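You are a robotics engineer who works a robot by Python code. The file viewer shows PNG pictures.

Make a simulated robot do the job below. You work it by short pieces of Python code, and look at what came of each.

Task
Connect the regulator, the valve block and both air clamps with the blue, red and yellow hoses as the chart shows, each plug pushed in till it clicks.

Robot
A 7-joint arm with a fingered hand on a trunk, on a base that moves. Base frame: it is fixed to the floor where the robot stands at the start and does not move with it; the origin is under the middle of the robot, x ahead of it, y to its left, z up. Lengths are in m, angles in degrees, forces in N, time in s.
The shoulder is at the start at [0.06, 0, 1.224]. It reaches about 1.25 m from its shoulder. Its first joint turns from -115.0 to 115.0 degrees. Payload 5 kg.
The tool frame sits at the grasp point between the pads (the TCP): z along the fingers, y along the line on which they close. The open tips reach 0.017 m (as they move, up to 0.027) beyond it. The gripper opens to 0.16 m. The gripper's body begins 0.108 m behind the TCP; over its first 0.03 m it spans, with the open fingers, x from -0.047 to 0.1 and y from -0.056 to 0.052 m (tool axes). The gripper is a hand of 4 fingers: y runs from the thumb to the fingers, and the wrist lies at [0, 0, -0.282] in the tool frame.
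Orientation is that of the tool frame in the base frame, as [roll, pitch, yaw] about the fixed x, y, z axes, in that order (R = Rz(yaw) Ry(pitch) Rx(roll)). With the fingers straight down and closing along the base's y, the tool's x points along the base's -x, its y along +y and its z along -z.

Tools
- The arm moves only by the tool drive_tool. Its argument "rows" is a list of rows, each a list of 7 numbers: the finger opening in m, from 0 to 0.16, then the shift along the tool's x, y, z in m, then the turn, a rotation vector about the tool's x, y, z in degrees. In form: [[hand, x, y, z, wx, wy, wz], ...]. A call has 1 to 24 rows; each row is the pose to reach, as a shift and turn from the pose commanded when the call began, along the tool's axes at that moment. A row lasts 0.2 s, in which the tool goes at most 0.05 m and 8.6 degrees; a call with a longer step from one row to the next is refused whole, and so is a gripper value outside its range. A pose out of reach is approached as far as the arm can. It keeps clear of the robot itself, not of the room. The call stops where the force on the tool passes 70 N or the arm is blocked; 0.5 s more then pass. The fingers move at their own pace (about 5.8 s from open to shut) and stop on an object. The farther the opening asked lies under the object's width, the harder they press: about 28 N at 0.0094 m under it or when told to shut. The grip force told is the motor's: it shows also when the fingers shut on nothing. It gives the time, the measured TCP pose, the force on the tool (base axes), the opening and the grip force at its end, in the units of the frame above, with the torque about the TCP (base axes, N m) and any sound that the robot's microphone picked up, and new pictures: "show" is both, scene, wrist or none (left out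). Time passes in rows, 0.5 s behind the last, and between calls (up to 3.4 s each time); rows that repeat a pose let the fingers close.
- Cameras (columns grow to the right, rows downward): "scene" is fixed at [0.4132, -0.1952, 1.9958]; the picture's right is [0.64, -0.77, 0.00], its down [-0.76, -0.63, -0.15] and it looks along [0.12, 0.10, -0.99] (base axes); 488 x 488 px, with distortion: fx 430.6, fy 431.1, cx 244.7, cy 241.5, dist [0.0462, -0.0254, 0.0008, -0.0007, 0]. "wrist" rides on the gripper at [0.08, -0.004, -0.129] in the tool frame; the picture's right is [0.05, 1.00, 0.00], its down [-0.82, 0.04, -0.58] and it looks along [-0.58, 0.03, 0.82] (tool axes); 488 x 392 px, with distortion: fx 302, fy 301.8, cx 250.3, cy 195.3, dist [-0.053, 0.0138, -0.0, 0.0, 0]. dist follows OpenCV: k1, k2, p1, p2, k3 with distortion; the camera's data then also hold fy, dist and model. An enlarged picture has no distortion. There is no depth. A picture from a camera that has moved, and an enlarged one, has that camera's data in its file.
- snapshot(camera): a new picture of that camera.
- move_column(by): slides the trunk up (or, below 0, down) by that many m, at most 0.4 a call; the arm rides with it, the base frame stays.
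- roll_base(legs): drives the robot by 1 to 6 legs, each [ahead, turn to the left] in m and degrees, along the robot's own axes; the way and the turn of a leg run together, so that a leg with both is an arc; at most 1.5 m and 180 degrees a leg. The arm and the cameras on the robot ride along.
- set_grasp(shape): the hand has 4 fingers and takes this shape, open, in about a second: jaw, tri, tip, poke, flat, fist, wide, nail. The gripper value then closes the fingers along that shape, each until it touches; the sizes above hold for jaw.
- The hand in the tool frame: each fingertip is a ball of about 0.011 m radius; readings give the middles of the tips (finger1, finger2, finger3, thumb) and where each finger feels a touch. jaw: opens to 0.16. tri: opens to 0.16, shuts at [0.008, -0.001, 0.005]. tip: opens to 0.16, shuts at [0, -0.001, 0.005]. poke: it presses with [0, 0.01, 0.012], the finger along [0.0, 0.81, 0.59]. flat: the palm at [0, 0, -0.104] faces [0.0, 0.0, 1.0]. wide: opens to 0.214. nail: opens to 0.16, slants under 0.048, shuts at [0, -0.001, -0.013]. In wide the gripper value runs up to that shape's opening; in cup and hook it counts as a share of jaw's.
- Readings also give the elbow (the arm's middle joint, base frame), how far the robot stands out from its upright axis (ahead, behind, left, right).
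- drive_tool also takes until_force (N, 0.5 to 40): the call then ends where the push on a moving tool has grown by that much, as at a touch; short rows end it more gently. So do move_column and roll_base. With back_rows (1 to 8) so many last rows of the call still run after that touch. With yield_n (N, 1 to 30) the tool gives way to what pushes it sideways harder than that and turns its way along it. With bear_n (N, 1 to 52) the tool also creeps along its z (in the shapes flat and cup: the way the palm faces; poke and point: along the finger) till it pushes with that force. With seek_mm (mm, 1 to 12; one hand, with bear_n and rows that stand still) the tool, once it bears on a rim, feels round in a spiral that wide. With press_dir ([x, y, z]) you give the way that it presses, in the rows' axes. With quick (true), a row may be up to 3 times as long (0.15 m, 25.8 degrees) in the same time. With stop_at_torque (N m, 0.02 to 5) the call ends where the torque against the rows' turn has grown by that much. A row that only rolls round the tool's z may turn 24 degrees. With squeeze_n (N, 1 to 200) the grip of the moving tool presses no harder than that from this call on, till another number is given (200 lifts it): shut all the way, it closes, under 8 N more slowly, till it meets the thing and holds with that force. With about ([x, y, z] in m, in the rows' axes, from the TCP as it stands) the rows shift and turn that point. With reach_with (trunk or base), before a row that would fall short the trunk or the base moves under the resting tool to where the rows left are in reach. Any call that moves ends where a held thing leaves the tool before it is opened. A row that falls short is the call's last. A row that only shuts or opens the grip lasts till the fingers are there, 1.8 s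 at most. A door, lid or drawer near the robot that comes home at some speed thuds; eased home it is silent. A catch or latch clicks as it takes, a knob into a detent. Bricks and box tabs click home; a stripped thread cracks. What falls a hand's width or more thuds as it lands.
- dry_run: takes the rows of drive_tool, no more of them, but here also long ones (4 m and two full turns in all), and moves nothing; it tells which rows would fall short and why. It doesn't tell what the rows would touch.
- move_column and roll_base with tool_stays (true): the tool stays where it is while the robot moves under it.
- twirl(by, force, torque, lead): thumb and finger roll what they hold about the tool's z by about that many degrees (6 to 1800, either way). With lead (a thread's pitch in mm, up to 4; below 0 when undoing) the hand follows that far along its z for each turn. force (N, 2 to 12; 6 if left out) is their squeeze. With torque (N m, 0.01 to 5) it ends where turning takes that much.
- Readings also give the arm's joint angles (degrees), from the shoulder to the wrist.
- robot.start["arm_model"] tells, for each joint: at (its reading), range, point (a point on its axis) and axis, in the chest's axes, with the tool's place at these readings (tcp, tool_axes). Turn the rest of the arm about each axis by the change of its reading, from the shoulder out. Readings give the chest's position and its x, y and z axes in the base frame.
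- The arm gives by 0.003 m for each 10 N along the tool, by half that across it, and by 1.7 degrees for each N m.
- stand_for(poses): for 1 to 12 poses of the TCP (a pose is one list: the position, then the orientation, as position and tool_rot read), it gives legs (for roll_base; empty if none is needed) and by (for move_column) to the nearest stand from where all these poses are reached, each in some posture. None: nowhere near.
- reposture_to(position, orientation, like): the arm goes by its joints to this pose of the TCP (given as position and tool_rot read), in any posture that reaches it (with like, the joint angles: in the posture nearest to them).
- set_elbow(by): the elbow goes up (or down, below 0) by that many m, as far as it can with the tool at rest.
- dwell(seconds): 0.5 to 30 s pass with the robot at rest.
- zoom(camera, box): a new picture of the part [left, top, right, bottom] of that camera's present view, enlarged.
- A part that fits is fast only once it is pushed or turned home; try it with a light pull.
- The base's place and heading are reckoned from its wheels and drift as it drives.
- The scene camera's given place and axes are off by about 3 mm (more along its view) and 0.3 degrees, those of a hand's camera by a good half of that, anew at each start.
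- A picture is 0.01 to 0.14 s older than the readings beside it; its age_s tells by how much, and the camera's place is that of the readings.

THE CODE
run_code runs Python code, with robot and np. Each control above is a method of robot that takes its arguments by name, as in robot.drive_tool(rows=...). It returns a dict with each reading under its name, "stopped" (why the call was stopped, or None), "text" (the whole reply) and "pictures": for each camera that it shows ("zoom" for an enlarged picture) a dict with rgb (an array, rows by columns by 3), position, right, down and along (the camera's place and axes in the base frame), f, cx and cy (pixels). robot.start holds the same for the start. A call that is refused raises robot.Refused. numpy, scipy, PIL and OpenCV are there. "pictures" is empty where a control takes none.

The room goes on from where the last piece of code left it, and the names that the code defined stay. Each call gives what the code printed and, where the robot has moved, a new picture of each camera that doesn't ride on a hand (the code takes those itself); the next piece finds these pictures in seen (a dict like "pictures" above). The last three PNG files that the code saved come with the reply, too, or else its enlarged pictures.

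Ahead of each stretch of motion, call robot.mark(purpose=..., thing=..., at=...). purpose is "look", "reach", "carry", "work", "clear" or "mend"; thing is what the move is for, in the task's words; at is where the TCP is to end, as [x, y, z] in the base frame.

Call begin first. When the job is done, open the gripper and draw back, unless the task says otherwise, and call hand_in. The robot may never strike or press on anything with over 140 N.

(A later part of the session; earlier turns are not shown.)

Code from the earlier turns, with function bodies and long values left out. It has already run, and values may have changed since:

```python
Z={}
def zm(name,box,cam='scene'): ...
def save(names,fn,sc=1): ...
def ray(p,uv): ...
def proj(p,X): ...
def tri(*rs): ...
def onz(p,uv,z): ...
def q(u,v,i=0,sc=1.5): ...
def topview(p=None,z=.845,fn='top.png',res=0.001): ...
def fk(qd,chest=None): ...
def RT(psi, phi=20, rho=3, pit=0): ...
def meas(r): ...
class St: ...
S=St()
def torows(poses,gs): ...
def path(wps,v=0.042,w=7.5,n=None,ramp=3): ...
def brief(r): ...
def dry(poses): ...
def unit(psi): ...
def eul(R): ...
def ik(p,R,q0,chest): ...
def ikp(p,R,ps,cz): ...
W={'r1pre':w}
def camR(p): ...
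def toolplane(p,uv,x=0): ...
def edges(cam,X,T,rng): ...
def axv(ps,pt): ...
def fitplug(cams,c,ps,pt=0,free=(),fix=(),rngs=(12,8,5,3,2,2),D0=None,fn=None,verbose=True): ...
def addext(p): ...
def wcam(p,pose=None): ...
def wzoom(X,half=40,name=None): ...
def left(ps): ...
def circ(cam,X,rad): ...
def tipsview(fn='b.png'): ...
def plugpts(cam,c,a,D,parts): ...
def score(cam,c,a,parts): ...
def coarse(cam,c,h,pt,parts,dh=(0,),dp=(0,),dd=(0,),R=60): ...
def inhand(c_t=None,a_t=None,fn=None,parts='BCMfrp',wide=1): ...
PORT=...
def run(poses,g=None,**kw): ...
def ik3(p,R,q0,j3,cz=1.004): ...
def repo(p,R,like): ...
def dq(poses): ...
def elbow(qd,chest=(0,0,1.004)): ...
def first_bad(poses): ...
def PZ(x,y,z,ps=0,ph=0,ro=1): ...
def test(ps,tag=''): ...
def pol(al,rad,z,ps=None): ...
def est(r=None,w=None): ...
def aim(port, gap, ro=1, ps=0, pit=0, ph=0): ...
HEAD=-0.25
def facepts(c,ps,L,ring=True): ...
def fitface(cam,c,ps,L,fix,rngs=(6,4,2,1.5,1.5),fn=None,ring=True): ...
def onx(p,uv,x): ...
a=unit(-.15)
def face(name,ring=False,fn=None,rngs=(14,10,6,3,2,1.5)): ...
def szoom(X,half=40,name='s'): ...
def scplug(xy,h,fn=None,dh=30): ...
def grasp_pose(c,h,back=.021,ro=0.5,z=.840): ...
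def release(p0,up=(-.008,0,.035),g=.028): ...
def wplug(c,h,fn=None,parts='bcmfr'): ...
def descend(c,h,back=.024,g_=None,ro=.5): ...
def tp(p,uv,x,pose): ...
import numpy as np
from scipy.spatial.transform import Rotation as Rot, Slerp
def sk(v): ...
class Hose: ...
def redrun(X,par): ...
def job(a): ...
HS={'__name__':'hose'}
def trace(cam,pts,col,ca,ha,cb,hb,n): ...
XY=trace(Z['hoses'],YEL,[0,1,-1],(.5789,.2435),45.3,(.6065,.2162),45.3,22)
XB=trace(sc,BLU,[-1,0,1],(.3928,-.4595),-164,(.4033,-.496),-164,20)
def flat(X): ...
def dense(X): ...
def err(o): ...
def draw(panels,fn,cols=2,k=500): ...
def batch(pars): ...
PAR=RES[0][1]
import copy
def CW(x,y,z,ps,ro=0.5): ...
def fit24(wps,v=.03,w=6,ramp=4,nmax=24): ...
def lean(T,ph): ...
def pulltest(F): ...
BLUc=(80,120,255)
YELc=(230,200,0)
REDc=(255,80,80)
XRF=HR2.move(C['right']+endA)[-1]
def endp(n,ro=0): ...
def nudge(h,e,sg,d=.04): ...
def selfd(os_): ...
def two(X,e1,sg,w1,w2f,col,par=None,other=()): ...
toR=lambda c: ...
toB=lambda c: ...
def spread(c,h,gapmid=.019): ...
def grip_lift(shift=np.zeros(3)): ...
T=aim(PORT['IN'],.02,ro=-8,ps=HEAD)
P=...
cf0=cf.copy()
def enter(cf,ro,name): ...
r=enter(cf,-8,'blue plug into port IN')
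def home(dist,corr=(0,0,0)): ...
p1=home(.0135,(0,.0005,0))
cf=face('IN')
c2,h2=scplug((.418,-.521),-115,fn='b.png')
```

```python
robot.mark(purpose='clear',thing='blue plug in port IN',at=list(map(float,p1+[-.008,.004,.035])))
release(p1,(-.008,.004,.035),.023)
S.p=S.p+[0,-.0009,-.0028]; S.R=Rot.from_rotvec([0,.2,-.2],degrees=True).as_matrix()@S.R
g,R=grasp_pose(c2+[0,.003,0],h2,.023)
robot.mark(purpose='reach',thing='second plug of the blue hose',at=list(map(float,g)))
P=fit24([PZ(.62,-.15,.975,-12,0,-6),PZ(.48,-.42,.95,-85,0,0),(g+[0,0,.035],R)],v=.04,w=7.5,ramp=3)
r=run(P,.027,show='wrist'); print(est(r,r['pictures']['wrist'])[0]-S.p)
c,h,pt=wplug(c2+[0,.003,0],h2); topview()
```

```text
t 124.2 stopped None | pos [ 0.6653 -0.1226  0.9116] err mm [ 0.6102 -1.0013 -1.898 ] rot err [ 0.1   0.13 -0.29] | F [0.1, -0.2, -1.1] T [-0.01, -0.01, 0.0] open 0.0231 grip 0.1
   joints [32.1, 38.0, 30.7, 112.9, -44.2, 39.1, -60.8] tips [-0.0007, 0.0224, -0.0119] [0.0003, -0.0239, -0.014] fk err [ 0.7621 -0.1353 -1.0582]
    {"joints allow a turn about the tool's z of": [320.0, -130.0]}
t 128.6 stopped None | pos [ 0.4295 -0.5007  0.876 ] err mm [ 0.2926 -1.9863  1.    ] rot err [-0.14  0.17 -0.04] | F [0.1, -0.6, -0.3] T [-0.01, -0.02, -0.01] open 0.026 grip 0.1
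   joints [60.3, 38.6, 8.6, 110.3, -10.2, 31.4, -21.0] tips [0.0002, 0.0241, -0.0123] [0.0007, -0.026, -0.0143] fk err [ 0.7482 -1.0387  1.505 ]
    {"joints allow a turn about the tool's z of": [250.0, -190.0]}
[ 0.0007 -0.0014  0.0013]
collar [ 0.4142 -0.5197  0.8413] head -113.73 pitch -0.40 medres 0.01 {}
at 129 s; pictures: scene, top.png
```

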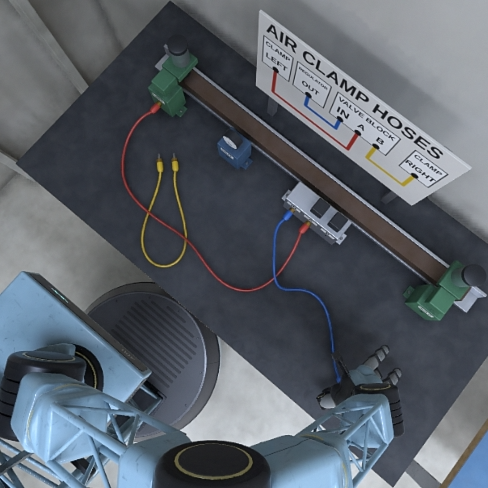

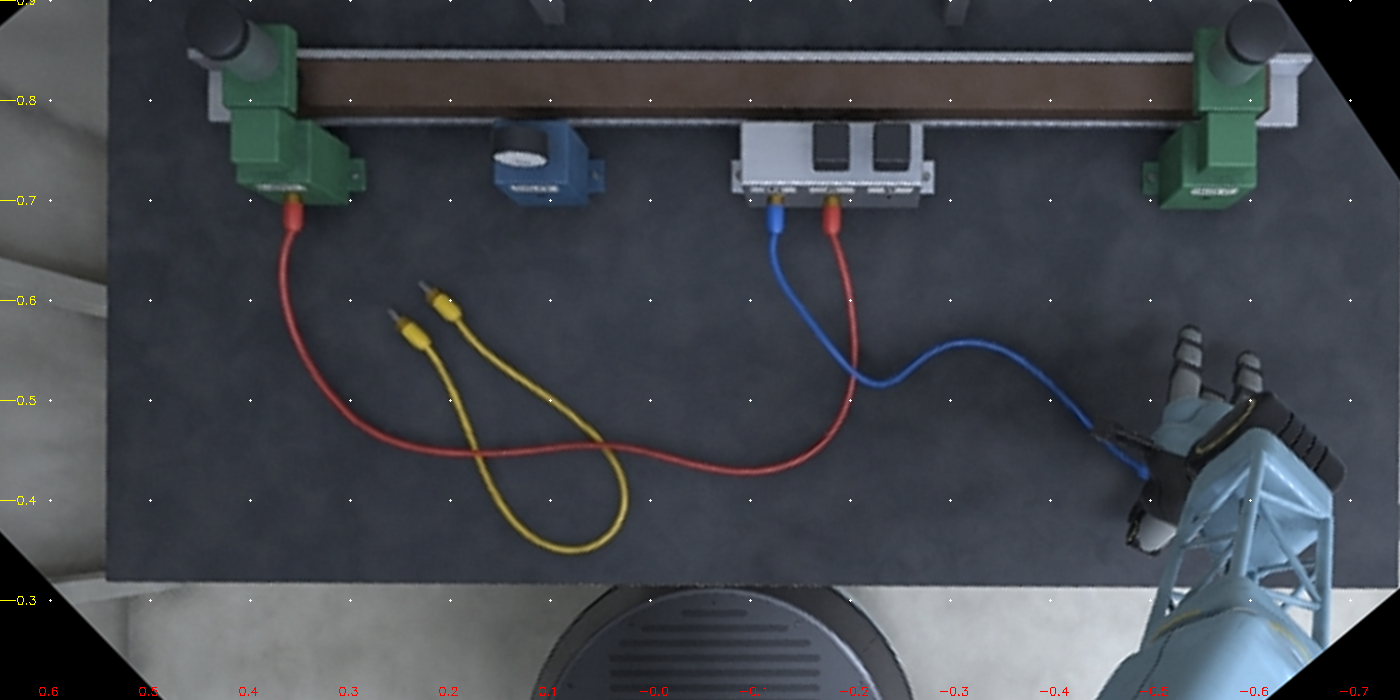

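```python
d_=np.array([.0007,-.001,.0013]); S.p=S.p+d_; c=c+d_
r=descend(c,h,back=.025,g_=.023); assert S.p[2]<.8425
r=grip_lift()
OB=np.array([[.9-b/1e3,.65-a_/1e3] for a_,b in((773,240),(780,280),(815,330),(850,370),(880,385),(920,362),(965,342),(1020,360),(1070,405),(1120,455))])
def bluestate(par,roll=0):
    hh=HS['Hose'](XB,*par)
    for i in range(3):hh.step()
    hh.grab(-1);hh.move([(.418,-.522,.848,-114,roll)]);hh.grab(0);hh.move([(.392,-.452,.875,-158),(.47,-.33,1.02,-90),(.585,-.145,.955,-19,-5)]+endp('IN',-8));return hh
for ro in(-90,-45,0,45,90):
    X=bluestate(PAR,ro).X(); print(ro,np.sqrt((np.linalg.norm(dense(flat(X))[None]-OB[:,None],axis=2).min(1)**2).mean()).round(4),X[:,2].max().round(3))
HB=bluestate(PAR); HB.grab(-1); pan=[]
CB={'a':[(.42,-.51,.89,-112),(.47,-.2,1.02,-80),(.58,.04,.96,-10)],
'b':[(.42,-.51,.89,-112),(.45,-.2,1.12,-85),(.56,.08,1.0,-25)],
'c':[(.42,-.51,.89,-112),(.42,-.2,1.05,-105),(.52,.1,1.0,-60)],
'd':[(.42,-.51,.89,-112),(.50,-.25,1.15,-50),(.58,.04,1.03,-5)],
'e':[(.42,-.51,.89,-112),(.55,-.25,1.05,-50),(.6,.02,1.0,-5)]}
pan.append([(flat(HB.X()),BLUc),(OB,None)])
for k,wp in CB.items():
    hh=copy.deepcopy(HB); o=hh.move(wp+endp('OUT')); print(k,'self %.3f'%selfd(o),'zmax %.3f'%o[-1][:,2].max())
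    pan.append([(o[len(o)//3],(40,60,110)),(o[2*len(o)//3],(60,80,160)),(o[-1],BLUc),(XY,YELc),(XRF,REDc)])
draw(pan,'b.png')
```

```text
t 132.1 stopped stopped in row 15: the force on the tool changed by as much as was asked; the commanded pose now lies on the row's line, as far along as the tool got | pos [ 0.4264 -0.4987  0.8377] err mm [-0.2992  0.0901 -0.7987] rot err [ 0.02 -0.01  0.04] | F [0.5, 0.4, 1.7] T [0.03, 0.01, -0.01] open 0.0229 grip 0.2
   joints [59.6, 41.9, 7.5, 110.5, -10.8, 27.8, -20.6] tips [0.0002, 0.022, -0.0125] [0.0, -0.0248, -0.014] fk err [ 0.2992 -0.0901  0.7987]
    {'touch': [None, None, None, [-0.0002, -0.0243, -0.0013]], "joints allow a turn about the tool's z of": [250.0, -190.0], 'stopped in row 15': "the force on the tool changed by as much as was asked; the commanded pose now lies on the row's line, as far along as the tool got"}
t 133.6 stopped None | pos [ 0.4298 -0.5001  0.8379] err mm [ 3.0389 -1.5146  1.839 ] rot err [-0.9  -0.81  0.04] | F [5.0, -2.8, 8.0] T [-0.46, -0.72, 0.04] open 0.0114 grip 6.0
   joints [59.9, 41.7, 7.8, 111.0, -10.8, 26.3, -20.9] tips [0.0004, 0.0148, -0.0123] [0.0005, -0.0202, -0.0141] fk err [ 3.1162 -1.3239  3.6233]
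    {'mean force': [1.96, -0.72, 5.79], 'touch': [[0.0301, 0.1144, 0.0022], [0.0004, 0.0053, -0.0117], [-0.0304, 0.1137, 0.0025], [0.0006, -0.0091, -0.0108]], "joints allow a turn about the tool's z of": [250.0, -190.0]}
collar [ 0.414  -0.5202  0.84  ] head -113.11 pitch -2.16 medres 0.02 {}
   in tool: collar [-0.0249 -0.0029 -0.004 ] axis [-0.9992  0.0106  0.0378] ahead 25.7 off [ 0.3074 -0.4972  8.2622]
-90 0.0507 0.897
-45 0.031 0.91
0 0.0249 0.906
45 0.0184 0.904
90 0.0159 0.897
a self 0.036 zmax 0.882
b self 0.034 zmax 0.882
c self 0.024 zmax 0.882
d self 0.002 zmax 0.882
e self 0.033 zmax 0.882
at 134 s; pictures: scene, a.png, b.png
```

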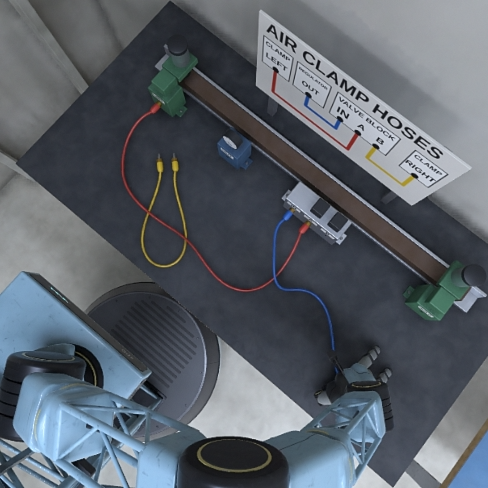

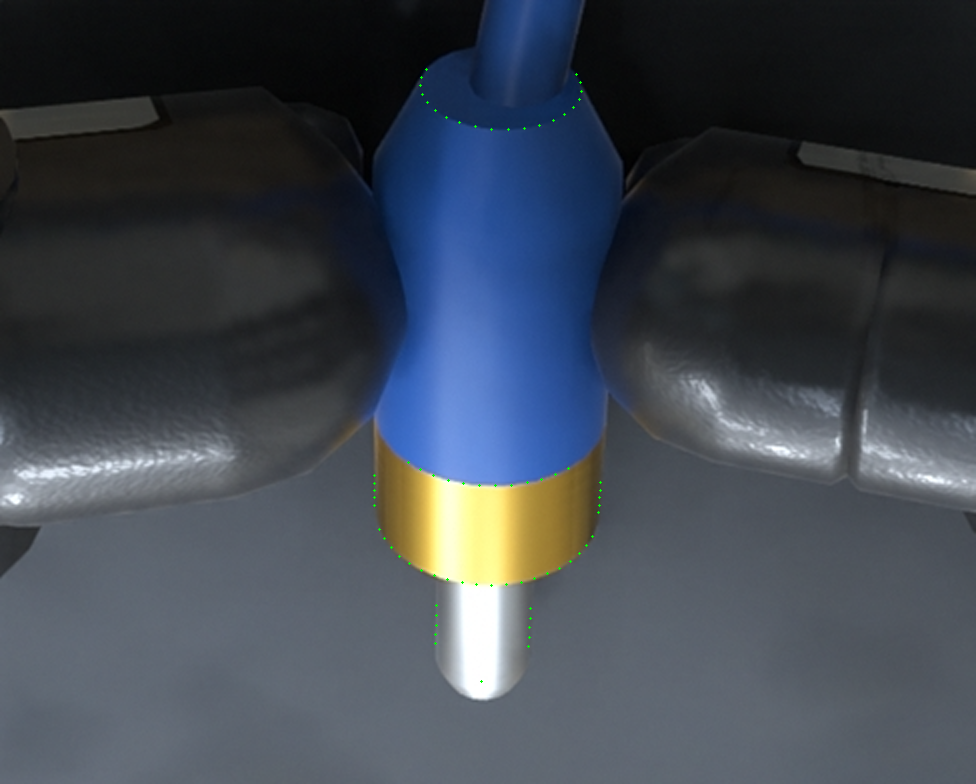

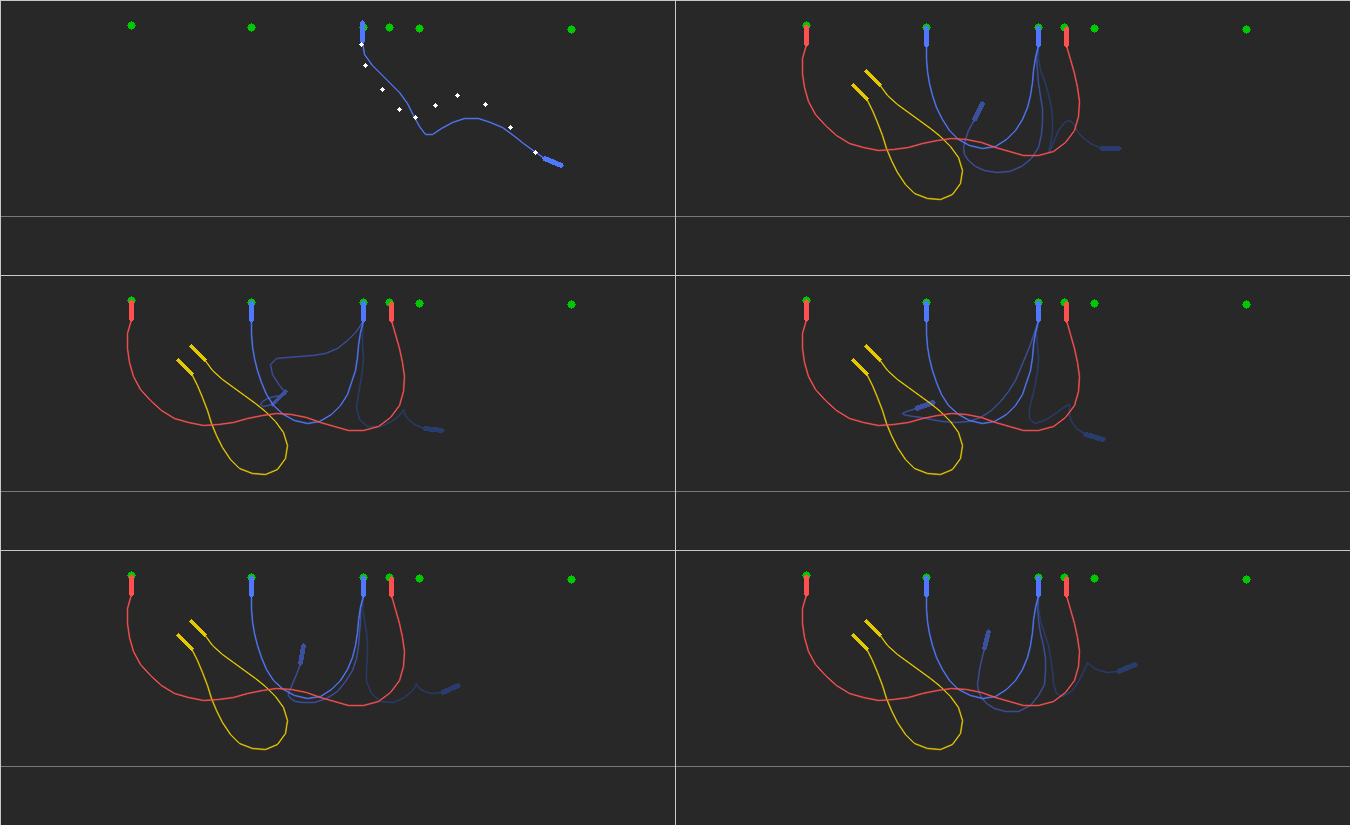

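```python
wb=wcam(W['r1pre'],(np.array([.59,.086,1.2185]),RT(-13.8,0,1)))
gc=tri(ray(wb,q(541,300,0,2)),ray(Z['reg'],q(1050,296,1))); print('gauge',gc,'dia',np.linalg.norm(onx(wb,q(511,303,0,2),gc[0][0])-onx(wb,q(572,297,0,2),gc[0][0])))
PORT['OUT']=np.array([.6985,.0985,.880])
T=aim(PORT['OUT'],.02,ro=8,ps=0)
robot.mark(purpose='carry',thing='blue hose plug to the regulator OUT port',at=list(map(float,T[0])))
P=fit24([CW(.417,-.513,.88,-112),CW(.47,-.2,1.03,-78),CW(.58,.04,.97,-14,6),T],v=.036,w=7,ramp=3)
r=run(P,0.0,show='wrist'); print(est(r,r['pictures']['wrist'])[0]-S.p,r['fingertips'])
inhand(parts='CMfrp'); cf=face('OUT',ring=True); save([r['pictures']['wrist']['rgb'],'f'],'a.png',1.5)
```

```text
gauge (array([0.7088, 0.0966, 0.9603]), array([0.0005, 0.0005])) dia 0.04388888830775453
t 139.0 stopped None | pos [0.6362 0.1029 0.8739] err mm [-0.6147  0.5604 -1.6865] rot err [-0.02  0.06  0.2 ] | F [0.7, -0.9, -0.7] T [-0.04, 0.01, 0.01] open 0.0107 grip 5.8
   joints [21.8, 40.9, 35.0, 118.0, -32.4, 27.4, -54.9] tips [0.0004, 0.0148, -0.0123] [0.0, -0.0186, -0.014] fk err [-1.0505  2.0069 -0.5214]
    {'touch': [None, [-0.0003, 0.0069, -0.011], None, [0.0006, -0.0086, -0.0117]], "joints allow a turn about the tool's z of": [310.0, -150.0]}
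[-0.0006  0.0012 -0.0012] [[0.0294, 0.1001, 0.0034], [0.0004, 0.0148, -0.0123], [-0.0295, 0.1035, 0.0015], [0.0, -0.0186, -0.014]]
collar [0.6612 0.0992 0.88  ] head 0.84 pitch 0.10 medres 0.05 {}
   in tool: collar [-0.0246 -0.0022 -0.0039] axis [-0.999   0.0253  0.0381] ahead 25.1 off [ 0.2923 -0.9504  8.2893]
face [699.7   96.66 881.07] head -0.02 [42.   17.04 26.09  4.07] res 0.02
at 139 s; pictures: scene, a.png
```

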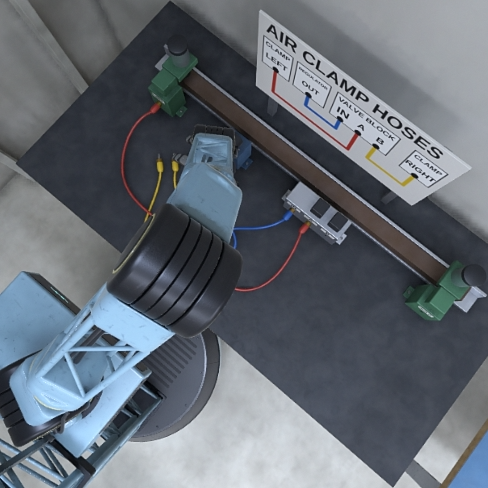

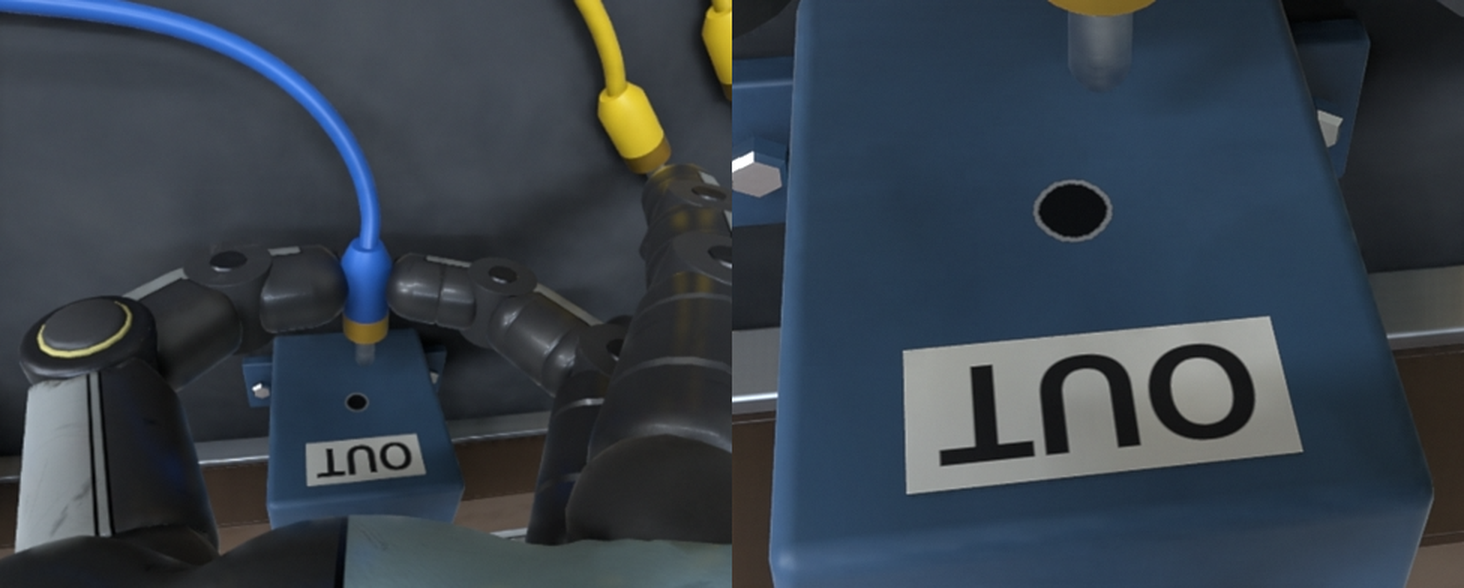

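```python
PORT['OUT']=cf
robot.mark(purpose='work',thing='push the blue plug into the regulator OUT port',at=list(map(float,aim(cf,-.017,ro=8)[0])))
P=[lean(aim(cf,g_,ro=8,ps=-.1),ph) for g_,ph in((.017,0),(.013,0),(.009,0),(.005,0),(.0015,0),(-.001,0),(-.0035,0),(-.0055,0),(-.0065,2),(-.0075,4),(-.0085,6),(-.0095,7.5))]
r=run(P,0.0,until_force=6)
c_,h_,p_=inhand(parts='CMfr',fn='a.png',wide=1.4); print('gap',(face('OUT')-c_)*1e3)
```

```text
t 141.8 stopped None | pos [0.6685 0.1003 0.8754] err mm [-0.8013  0.1641 -1.416 ] rot err [-0.04 -0.11  0.09] | F [-3.0, -0.6, 0.3] T [-0.01, -0.03, 0.0] open 0.0107 grip 6.3
   joints [17.2, 38.9, 28.8, 118.9, -36.3, 18.4, -49.7] tips [0.0004, 0.0148, -0.0123] [0.0, -0.0186, -0.014] fk err [-1.5531  0.0076 -0.9087]
    {'touch': [None, [0.0002, 0.0066, -0.0104], None, [0.0014, -0.009, -0.0109]], "joints allow a turn about the tool's z of": [310.0, -150.0]}
collar [0.6916 0.0967 0.8815] head 0.16 pitch 1.07 medres 0.04 {}
   in tool: collar [-0.0229 -0.0022 -0.0012] axis [-0.9881  0.0324  0.1505] ahead 24.6 off [ 1.217  -1.0527  8.2182]
face [701.92  96.84 881.56] head -0.22 [42.   17.04 26.09  4.07] res 0.01
gap [10.3091  0.1472  0.108 ]
at 142 s; pictures: scene, a.png
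```

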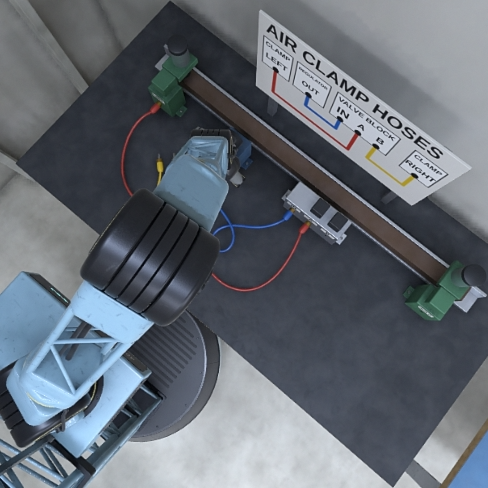

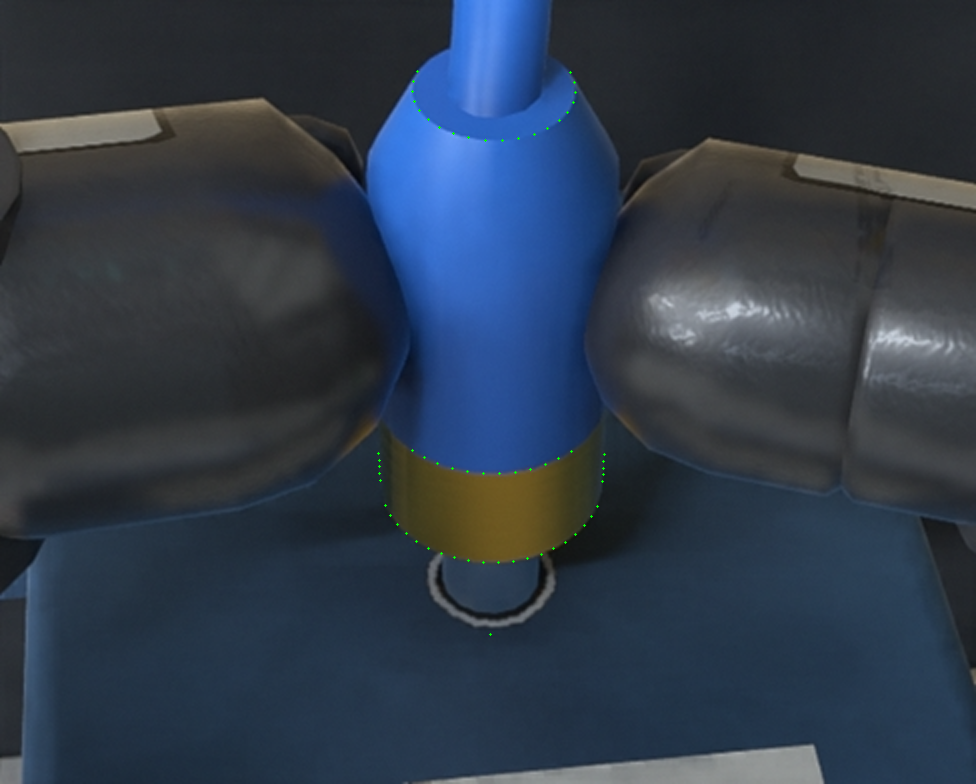

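```python
zm('lp',[190,180,300,290]); save(['lp',robot.snapshot(camera='wrist')['pictures']['wrist']['rgb']],'a.png',1.5)
for ro in(0,90,135,180,-90,-180):
    hh=bluestate(PAR,ro); X=hh.X(); e=np.sqrt((np.linalg.norm(dense(flat(X))[None]-OB[:,None],axis=2).min(1)**2).mean())
    hh.grab(-1); o=hh.move([(.417,-.513,.88,-112),(.47,-.2,1.03,-78),(.58,.04,.97,-14,6)]+endp('OUT',8)); print(ro,e.round(3),selfd(o).round(3),selfd(o[-1:]).round(3),o[-1][:,0].min().round(3))
```

```text
0 0.025 0.019 0.08 0.455
90 0.016 0.006 0.08 0.453
135 0.069 0.073 0.074 0.453
180 0.07 0.001 0.003 0.494
-90 0.051 0.019 0.08 0.453
-180 0.064 0.02 0.078 0.452
at 142 s; pictures: a.png
```

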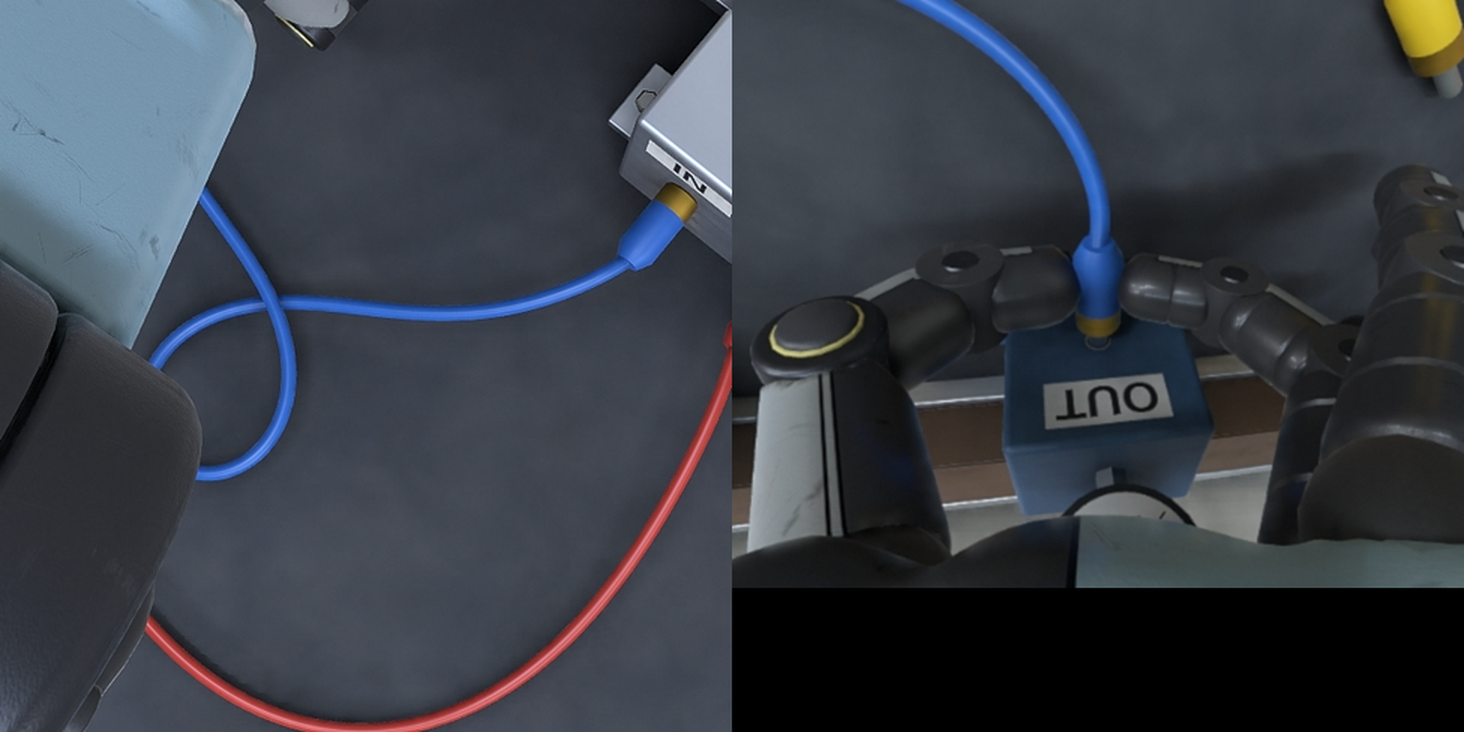

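```python
p1=home(.0135,(0,0,.0005)); PORT['OUT']=S.p+S.R@S.ct; cf=face('OUT'); print('gap',(cf-PORT['OUT'])*1e3)
```

```text
t 144.1 stopped None | pos [0.6779 0.1009 0.8762] err mm [-4.9012  0.7994 -1.116 ] rot err [-0.04 -0.11  0.09] | F [-11.7, 0.2, 1.5] T [-0.05, -0.11, 0.0] open 0.0086 grip 20.1
   joints [17.4, 39.7, 29.2, 117.3, -36.1, 19.4, -50.3] tips [-0.0002, 0.0136, -0.0123] [-0.0008, -0.0179, -0.0152] fk err [-4.9358 -0.7732 -1.9748]
    {'touch': [None, [0.0005, 0.0064, -0.0112], None, [0.0017, -0.0093, -0.0114]], "joints allow a turn about the tool's z of": [310.0, -150.0], 'heard': 'snap'}
t 145.2 stopped None | pos [0.6775 0.1015 0.8762] err mm [ 1.1988  1.3824 -1.116 ] rot err [-0.04 -0.11  0.09] | F [5.2, 2.1, -0.4] T [0.01, 0.05, -0.01] open 0.0084 grip 19.7
   joints [17.4, 39.5, 29.3, 117.6, -36.1, 19.3, -50.3] tips [-0.0002, 0.0136, -0.0123] [-0.0008, -0.0179, -0.0152] fk err [ 0.5544  0.6632 -0.7844]
    {'mean force': [3.33, 0.23, 0.39], 'touch': [None, [-0.0003, 0.0069, -0.0107], None, [0.0014, -0.0089, -0.0116]], "joints allow a turn about the tool's z of": [310.0, -150.0]}
collar [0.6984 0.0967 0.8822] head -0.24 pitch -0.68 medres 0.05 {}
   in tool: collar [-0.0227 -0.0021 -0.0015] axis [-0.9835  0.0213  0.1795] ahead 24.0 off [ 1.4438 -0.4855  7.9677]
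face [699.16  96.86 881.48] head -0.16 [42.   17.04 26.09  4.07] res 0.05
gap [ 0.7958  0.1752 -0.6792]
at 145 s; pictures: scene, a.png
```

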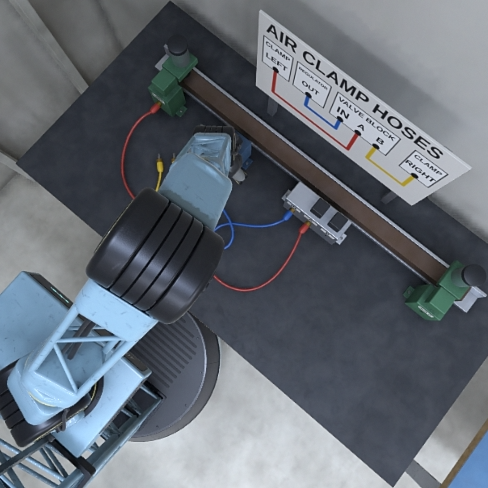

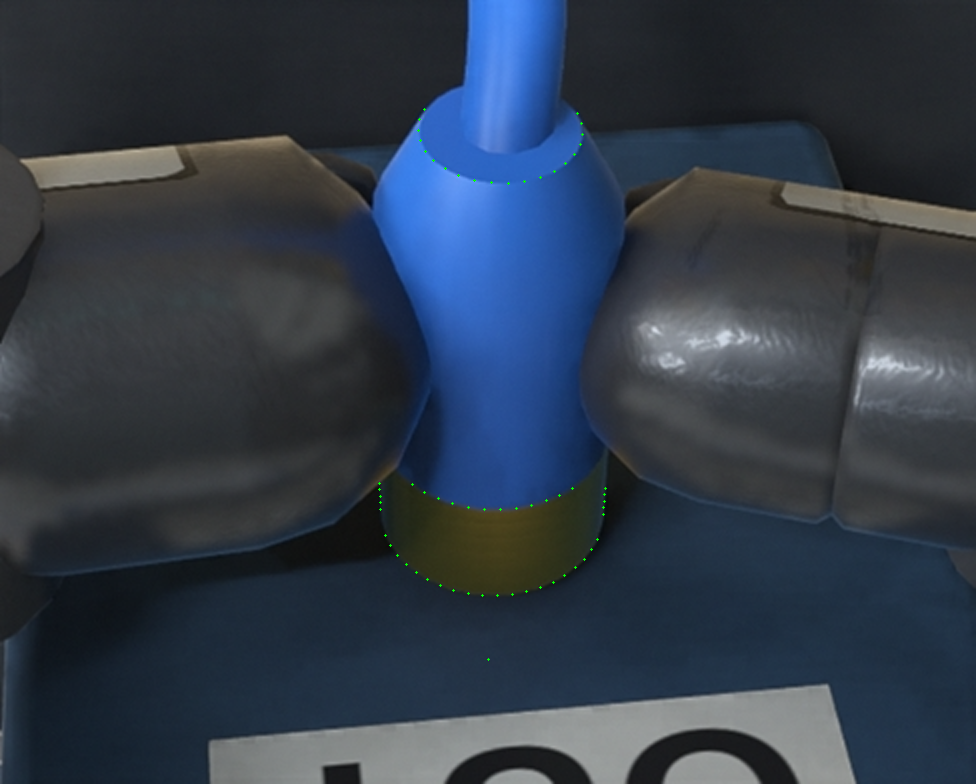

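```python
robot.mark(purpose='clear',thing='blue plug in the regulator',at=list(map(float,p1+[-.015,-.003,.035])))
release(p1,(-.015,-.003,.035),.028)
S.p=S.p+[-.0006,.0008,-.0012]
cY2,hY=np.array([.6065,.2162,.848]),45.3; cY1=np.array([.5789,.2435,.848])
gapc=cY2-.021*unit(hY)+.0196*left(hY)
g,R=grasp_pose(cY2,hY,.022)
robot.mark(purpose='reach',thing='first plug of the yellow hose',at=list(map(float,g)))
sp=gapc-left(8)*.0597; sp[2]=.905
P=path([PZ(.62,.135,.935,4,3,3),(sp,RT(8,0,.5))],n=12,ramp=4)
r=run(P,.10,show='wrist'); print(est(r,r['pictures']['wrist'])[0]-S.p,r['fingertips'])
w=wcam(r['pictures']['wrist']); c,h,pt=wplug(cY2,hY,'b.png'); save([w['rgb']],'a.png',2); topview()
```

```text
t 146.9 stopped None | pos [0.6623 0.0977 0.9095] err mm [-1.0012  0.5876 -2.816 ] rot err [-0.04 -0.11  0.09] | F [0.1, -0.4, 0.2] T [0.01, -0.02, -0.03] open 0.0283 grip 0.0
   joints [20.7, 35.7, 32.9, 119.7, -33.8, 21.6, -52.0] tips [-0.0003, 0.0252, -0.0114] [-0.0002, -0.0269, -0.0143] fk err [-1.4863  0.1664 -1.5852]
    {"joints allow a turn about the tool's z of": [310.0, -150.0]}
t 149.7 stopped None | pos [0.5877 0.1554 0.9037] err mm [ 1.5943 -0.5407 -1.3   ] rot err [ 0.13 -0.18  0.1 ] | F [-0.1, 0.0, -0.1] T [-0.03, -0.02, -0.01] open 0.0969 grip 0.1
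   joints [12.4, 35.4, 34.7, 121.3, -36.0, 33.4, -49.9] tips [0.0001, 0.0602, 0.0063] [0.0001, -0.0622, 0.0038] fk err [-0.9581 -1.8954 -0.1601]
    {"joints allow a turn about the tool's z of": [310.0, -150.0]}
[-0.0003 -0.0012 -0.0002] [[0.0296, 0.1216, -0.0116], [0.0001, 0.0602, 0.0063], [-0.0296, 0.1248, -0.0149], [0.0001, -0.0622, 0.0038]]
collar [0.6117 0.2176 0.8433] head 45.83 pitch -0.71 medres 0.03 {}
at 150 s; pictures: scene, b.png, a.png, top.png
```

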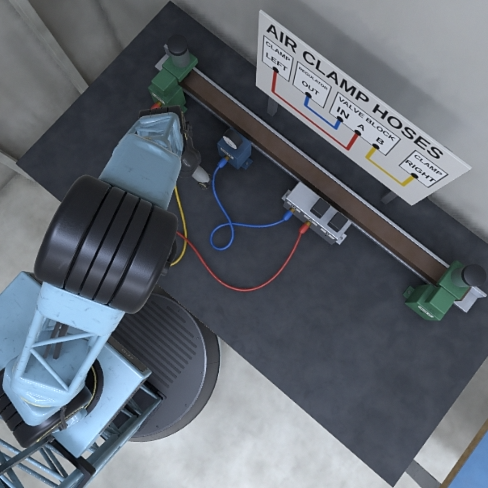

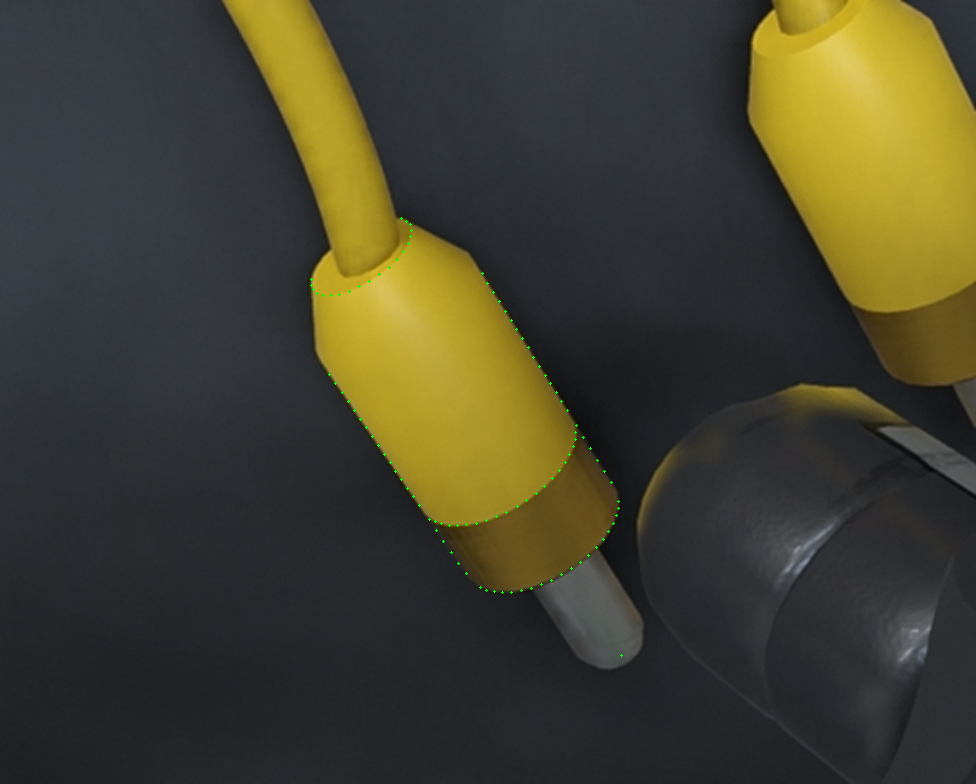

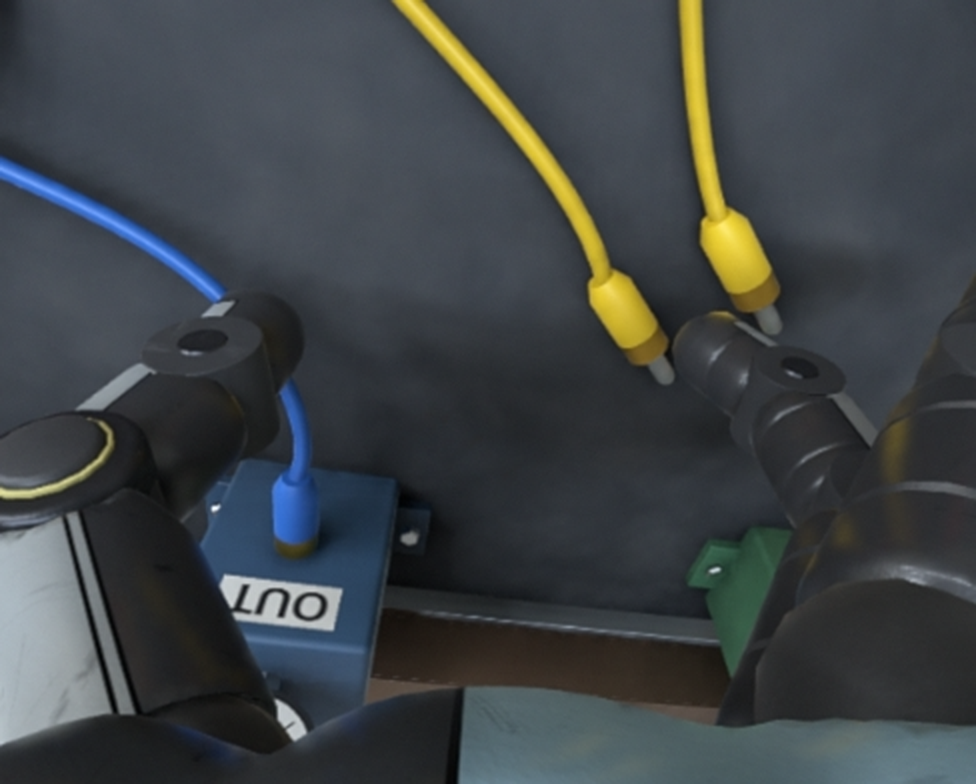

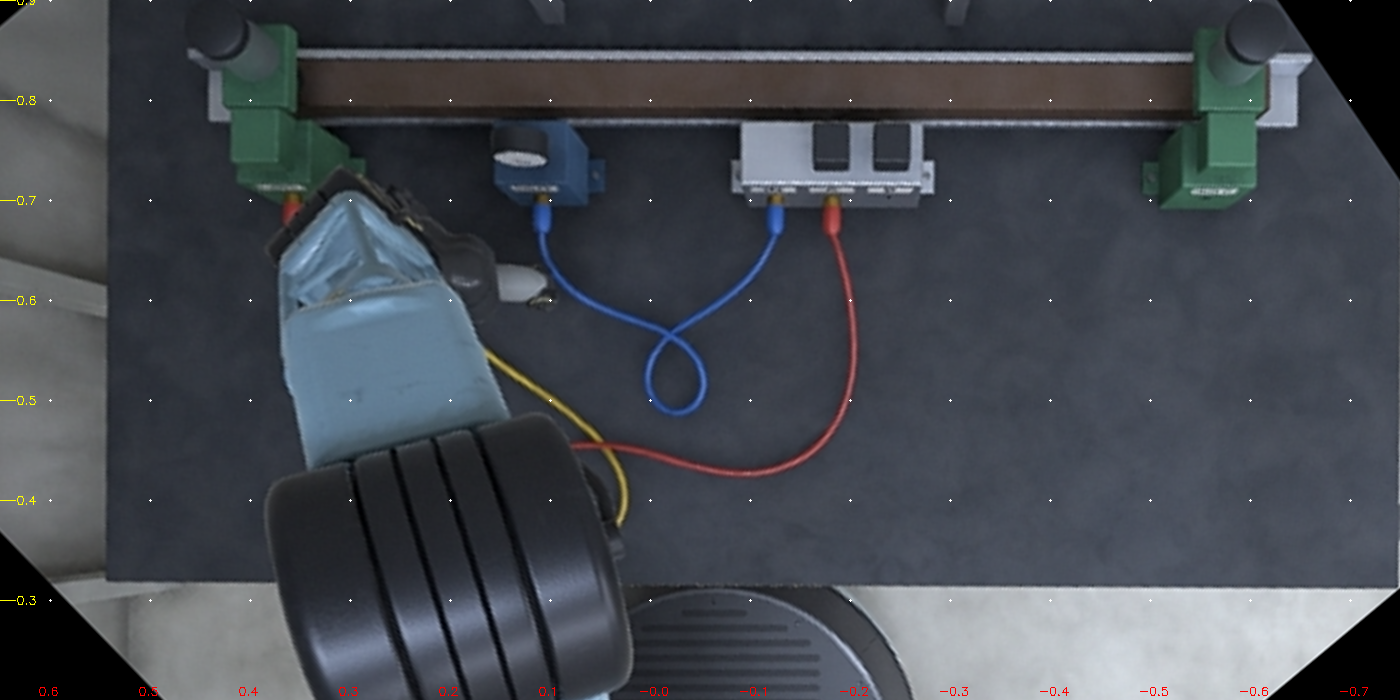

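```python
ct_=c-.003*unit(12); gapc=ct_-.021*unit(h)+.0196*left(h)
g,R=grasp_pose(ct_,h,.022); fe=g+left(h)*.060
def fpose(f,ps,z): p=f-left(ps)*.060; return np.r_[p[:2],z],RT(ps,0,.5)
f0=S.p+left(8)*.060; z0=S.p[2]-.8625
P=[fpose(f0+(gapc-f0)*k,8-4*k,.8625+z0*t) for t,k in((.9,.4),(.72,.8),(.52,1),(.33,1),(.17,1),(.05,1))]
P+=[fpose(gapc+(fe-gapc)*t,4+(h-4)*u,.8625) for t,u in((.08,.04),(.28,.16),(.52,.34),(.75,.53),(.92,.72),(1,.89),(1,1))]
P+=[P[-1]]*9
r=run(P,[.10]*11+[.026]*11)
c,h,pt=wplug(ct_,h); w=robot.snapshot(camera='wrist')['pictures']['wrist']; print(est(r,w)[0]-S.p); save([w['rgb']],'a.png',2)
```

```text
t 154.5 stopped None | pos [0.5908 0.2015 0.8608] err mm [-1.1687 -1.1027 -1.7   ] rot err [-0.14 -0.    0.07] | F [0.2, -0.8, -0.4] T [-0.03, 0.01, 0.0] open 0.0263 grip 0.1
   joints [10.6, 43.7, 39.0, 117.9, -47.8, 35.6, -74.1] tips [0.0001, 0.0229, -0.0123] [0.0003, -0.0262, -0.0137] fk err [-0.703  -0.8439 -0.8467]
    {'mean force': [-0.03, 0.01, 0.12], "joints allow a turn about the tool's z of": [340.0, -110.0]}
collar [0.6121 0.2197 0.8444] head 45.91 pitch -0.37 medres 0.01 {}
[-0.0007 -0.0008 -0.0008]
at 155 s; pictures: scene, a.png
```

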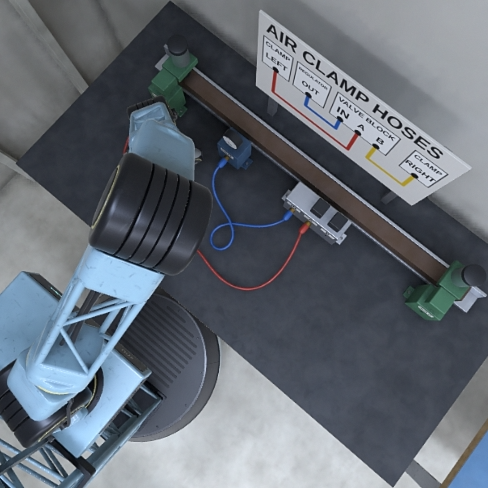

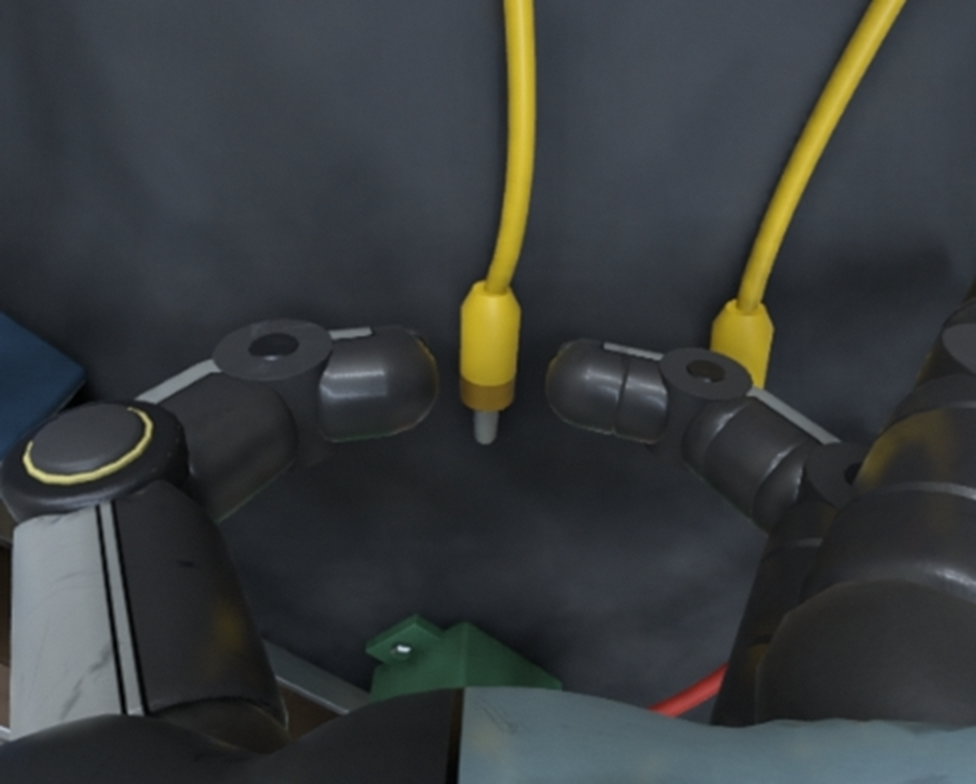

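```python
d_=np.array([-.0006,-.0009,-.0006]); S.p=S.p+d_; c=c+d_
r=descend(c,h,back=.0275,g_=.023); assert S.p[2]<.8425
r=grip_lift()
RO=np.array([[.9-b/1e3,.65-a_/1e3] for a_,b in((300,330),(350,410),(400,443),(480,452),(600,446),(670,462),(750,474),(820,450),(850,380),(850,290))])
def beyond(X): m=(X[:,1]<.33)&(X[:,1]>-.15)&(X[:,2]<.87); return (np.interp(-X[m,1],-RO[:8,1],RO[:8,0])-X[m,0]).max()
HY=HS['Hose'](XY,*PAR)
for i in range(3):HY.step()
nudge(HY,0,1,.033); HY.grab(-1)
CY={'a':[(.612,.215,.89,45),(.66,.12,1.22,35),(.62,-.12,1.1,20,20),(.62,-.23,.95,3,40)],
'b':[(.612,.215,.89,45),(.62,.12,1.30,45),(.61,-.14,1.15,25,20),(.62,-.23,.95,3,40)],
'c':[(.612,.215,.89,45),(.66,.0,1.2,50),(.64,-.2,1.1,30,20),(.62,-.24,.95,3,40)],
'd':[(.612,.215,.89,45),(.70,.08,1.25,45),(.65,-.15,1.12,25,20),(.62,-.24,.95,3,40)]}
pan=[]
for k,wp in CY.items():
    hh=copy.deepcopy(HY); o=hh.move(wp+endp('B',45)); print(k,'self %.3f'%selfd(o),np.round([beyond(X) for X in o[::8]],3),o[-1][0].round(3),round(hh.head(0)))
    j=int(np.argmin([beyond(X) for X in o]))
    pan.append([(o[j],(130,110,0)),(o[j][o[j][:,2]<.87],None),(o[-1],YELc),(RO,REDc)])
draw(pan,'b.png')
```

```text
t 157.4 stopped stopped in row 11: the force on the tool changed by as much as was asked; the commanded pose now lies on the row's line, as far along as the tool got | pos [0.5919 0.2    0.8382] err mm [ 0.3855  0.2571 -0.303 ] rot err [0.04 0.03 0.04] | F [0.0, 0.1, 1.5] T [0.05, 0.02, 0.01] open 0.0231 grip 0.1
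   joints [9.2, 45.5, 36.8, 117.8, -49.8, 33.7, -72.7] tips [-0.0003, 0.0218, -0.0119] [-0.001, -0.0241, -0.0143] fk err [-0.3855 -0.2571  0.303 ]
    {'touch': [None, [-0.0017, 0.0173, -0.0017], None, None], "joints allow a turn about the tool's z of": [340.0, -110.0], 'stopped in row 11': "the force on the tool changed by as much as was asked; the commanded pose now lies on the row's line, as far along as the tool got"}
t 159.2 stopped None | pos [0.5899 0.2031 0.839 ] err mm [-1.074   2.6332  2.6041] rot err [0.62 0.65 0.29] | F [-2.9, 2.3, 7.3] T [0.47, 0.46, 0.06] open 0.0115 grip 5.3
   joints [10.1, 46.0, 37.7, 117.5, -49.0, 33.9, -74.0] tips [-0.0003, 0.0157, -0.0115] [0.0001, -0.0189, -0.0144] fk err [1.0824 1.4241 1.9224]
    {'mean force': [-2.63, 1.51, 6.49], 'touch': [[0.0296, 0.1163, 0.001], [-0.0006, 0.0057, -0.0125], [-0.0299, 0.1164, 0.0006], [0.0002, -0.0113, -0.0099]], "joints allow a turn about the tool's z of": [340.0, -110.0]}
collar [0.612  0.2183 0.8414] head 46.67 pitch -1.37 medres 0.22 {}
   in tool: collar [-0.0275 -0.0027 -0.005 ] axis [-0.9996  0.013   0.024 ] ahead 27.5 off [ 0.1571 -1.4243  7.3039]
a self 0.075 [ 0.105  0.096  0.049 -0.023 -0.063 -0.067 -0.066 -0.064 -0.062 -0.025 -0.061] [0.541 0.281 0.848] 72
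b self 0.075 [ 0.105  0.098  0.059 -0.018 -0.063 -0.061 -0.064 -0.067 -0.068 -0.065 -0.048 -0.037] [0.542 0.28  0.848] 78
c self 0.075 [ 0.105  0.098  0.06  -0.015 -0.066 -0.067 -0.069 -0.073 -0.054 -0.032] [0.539 0.27  0.848] 83
d self 0.075 [ 0.105  0.095  0.041 -0.047 -0.066 -0.066 -0.068 -0.068 -0.064 -0.062 -0.057] [0.539 0.278 0.848] 85
at 159 s; pictures: scene, a.png, b.png
```

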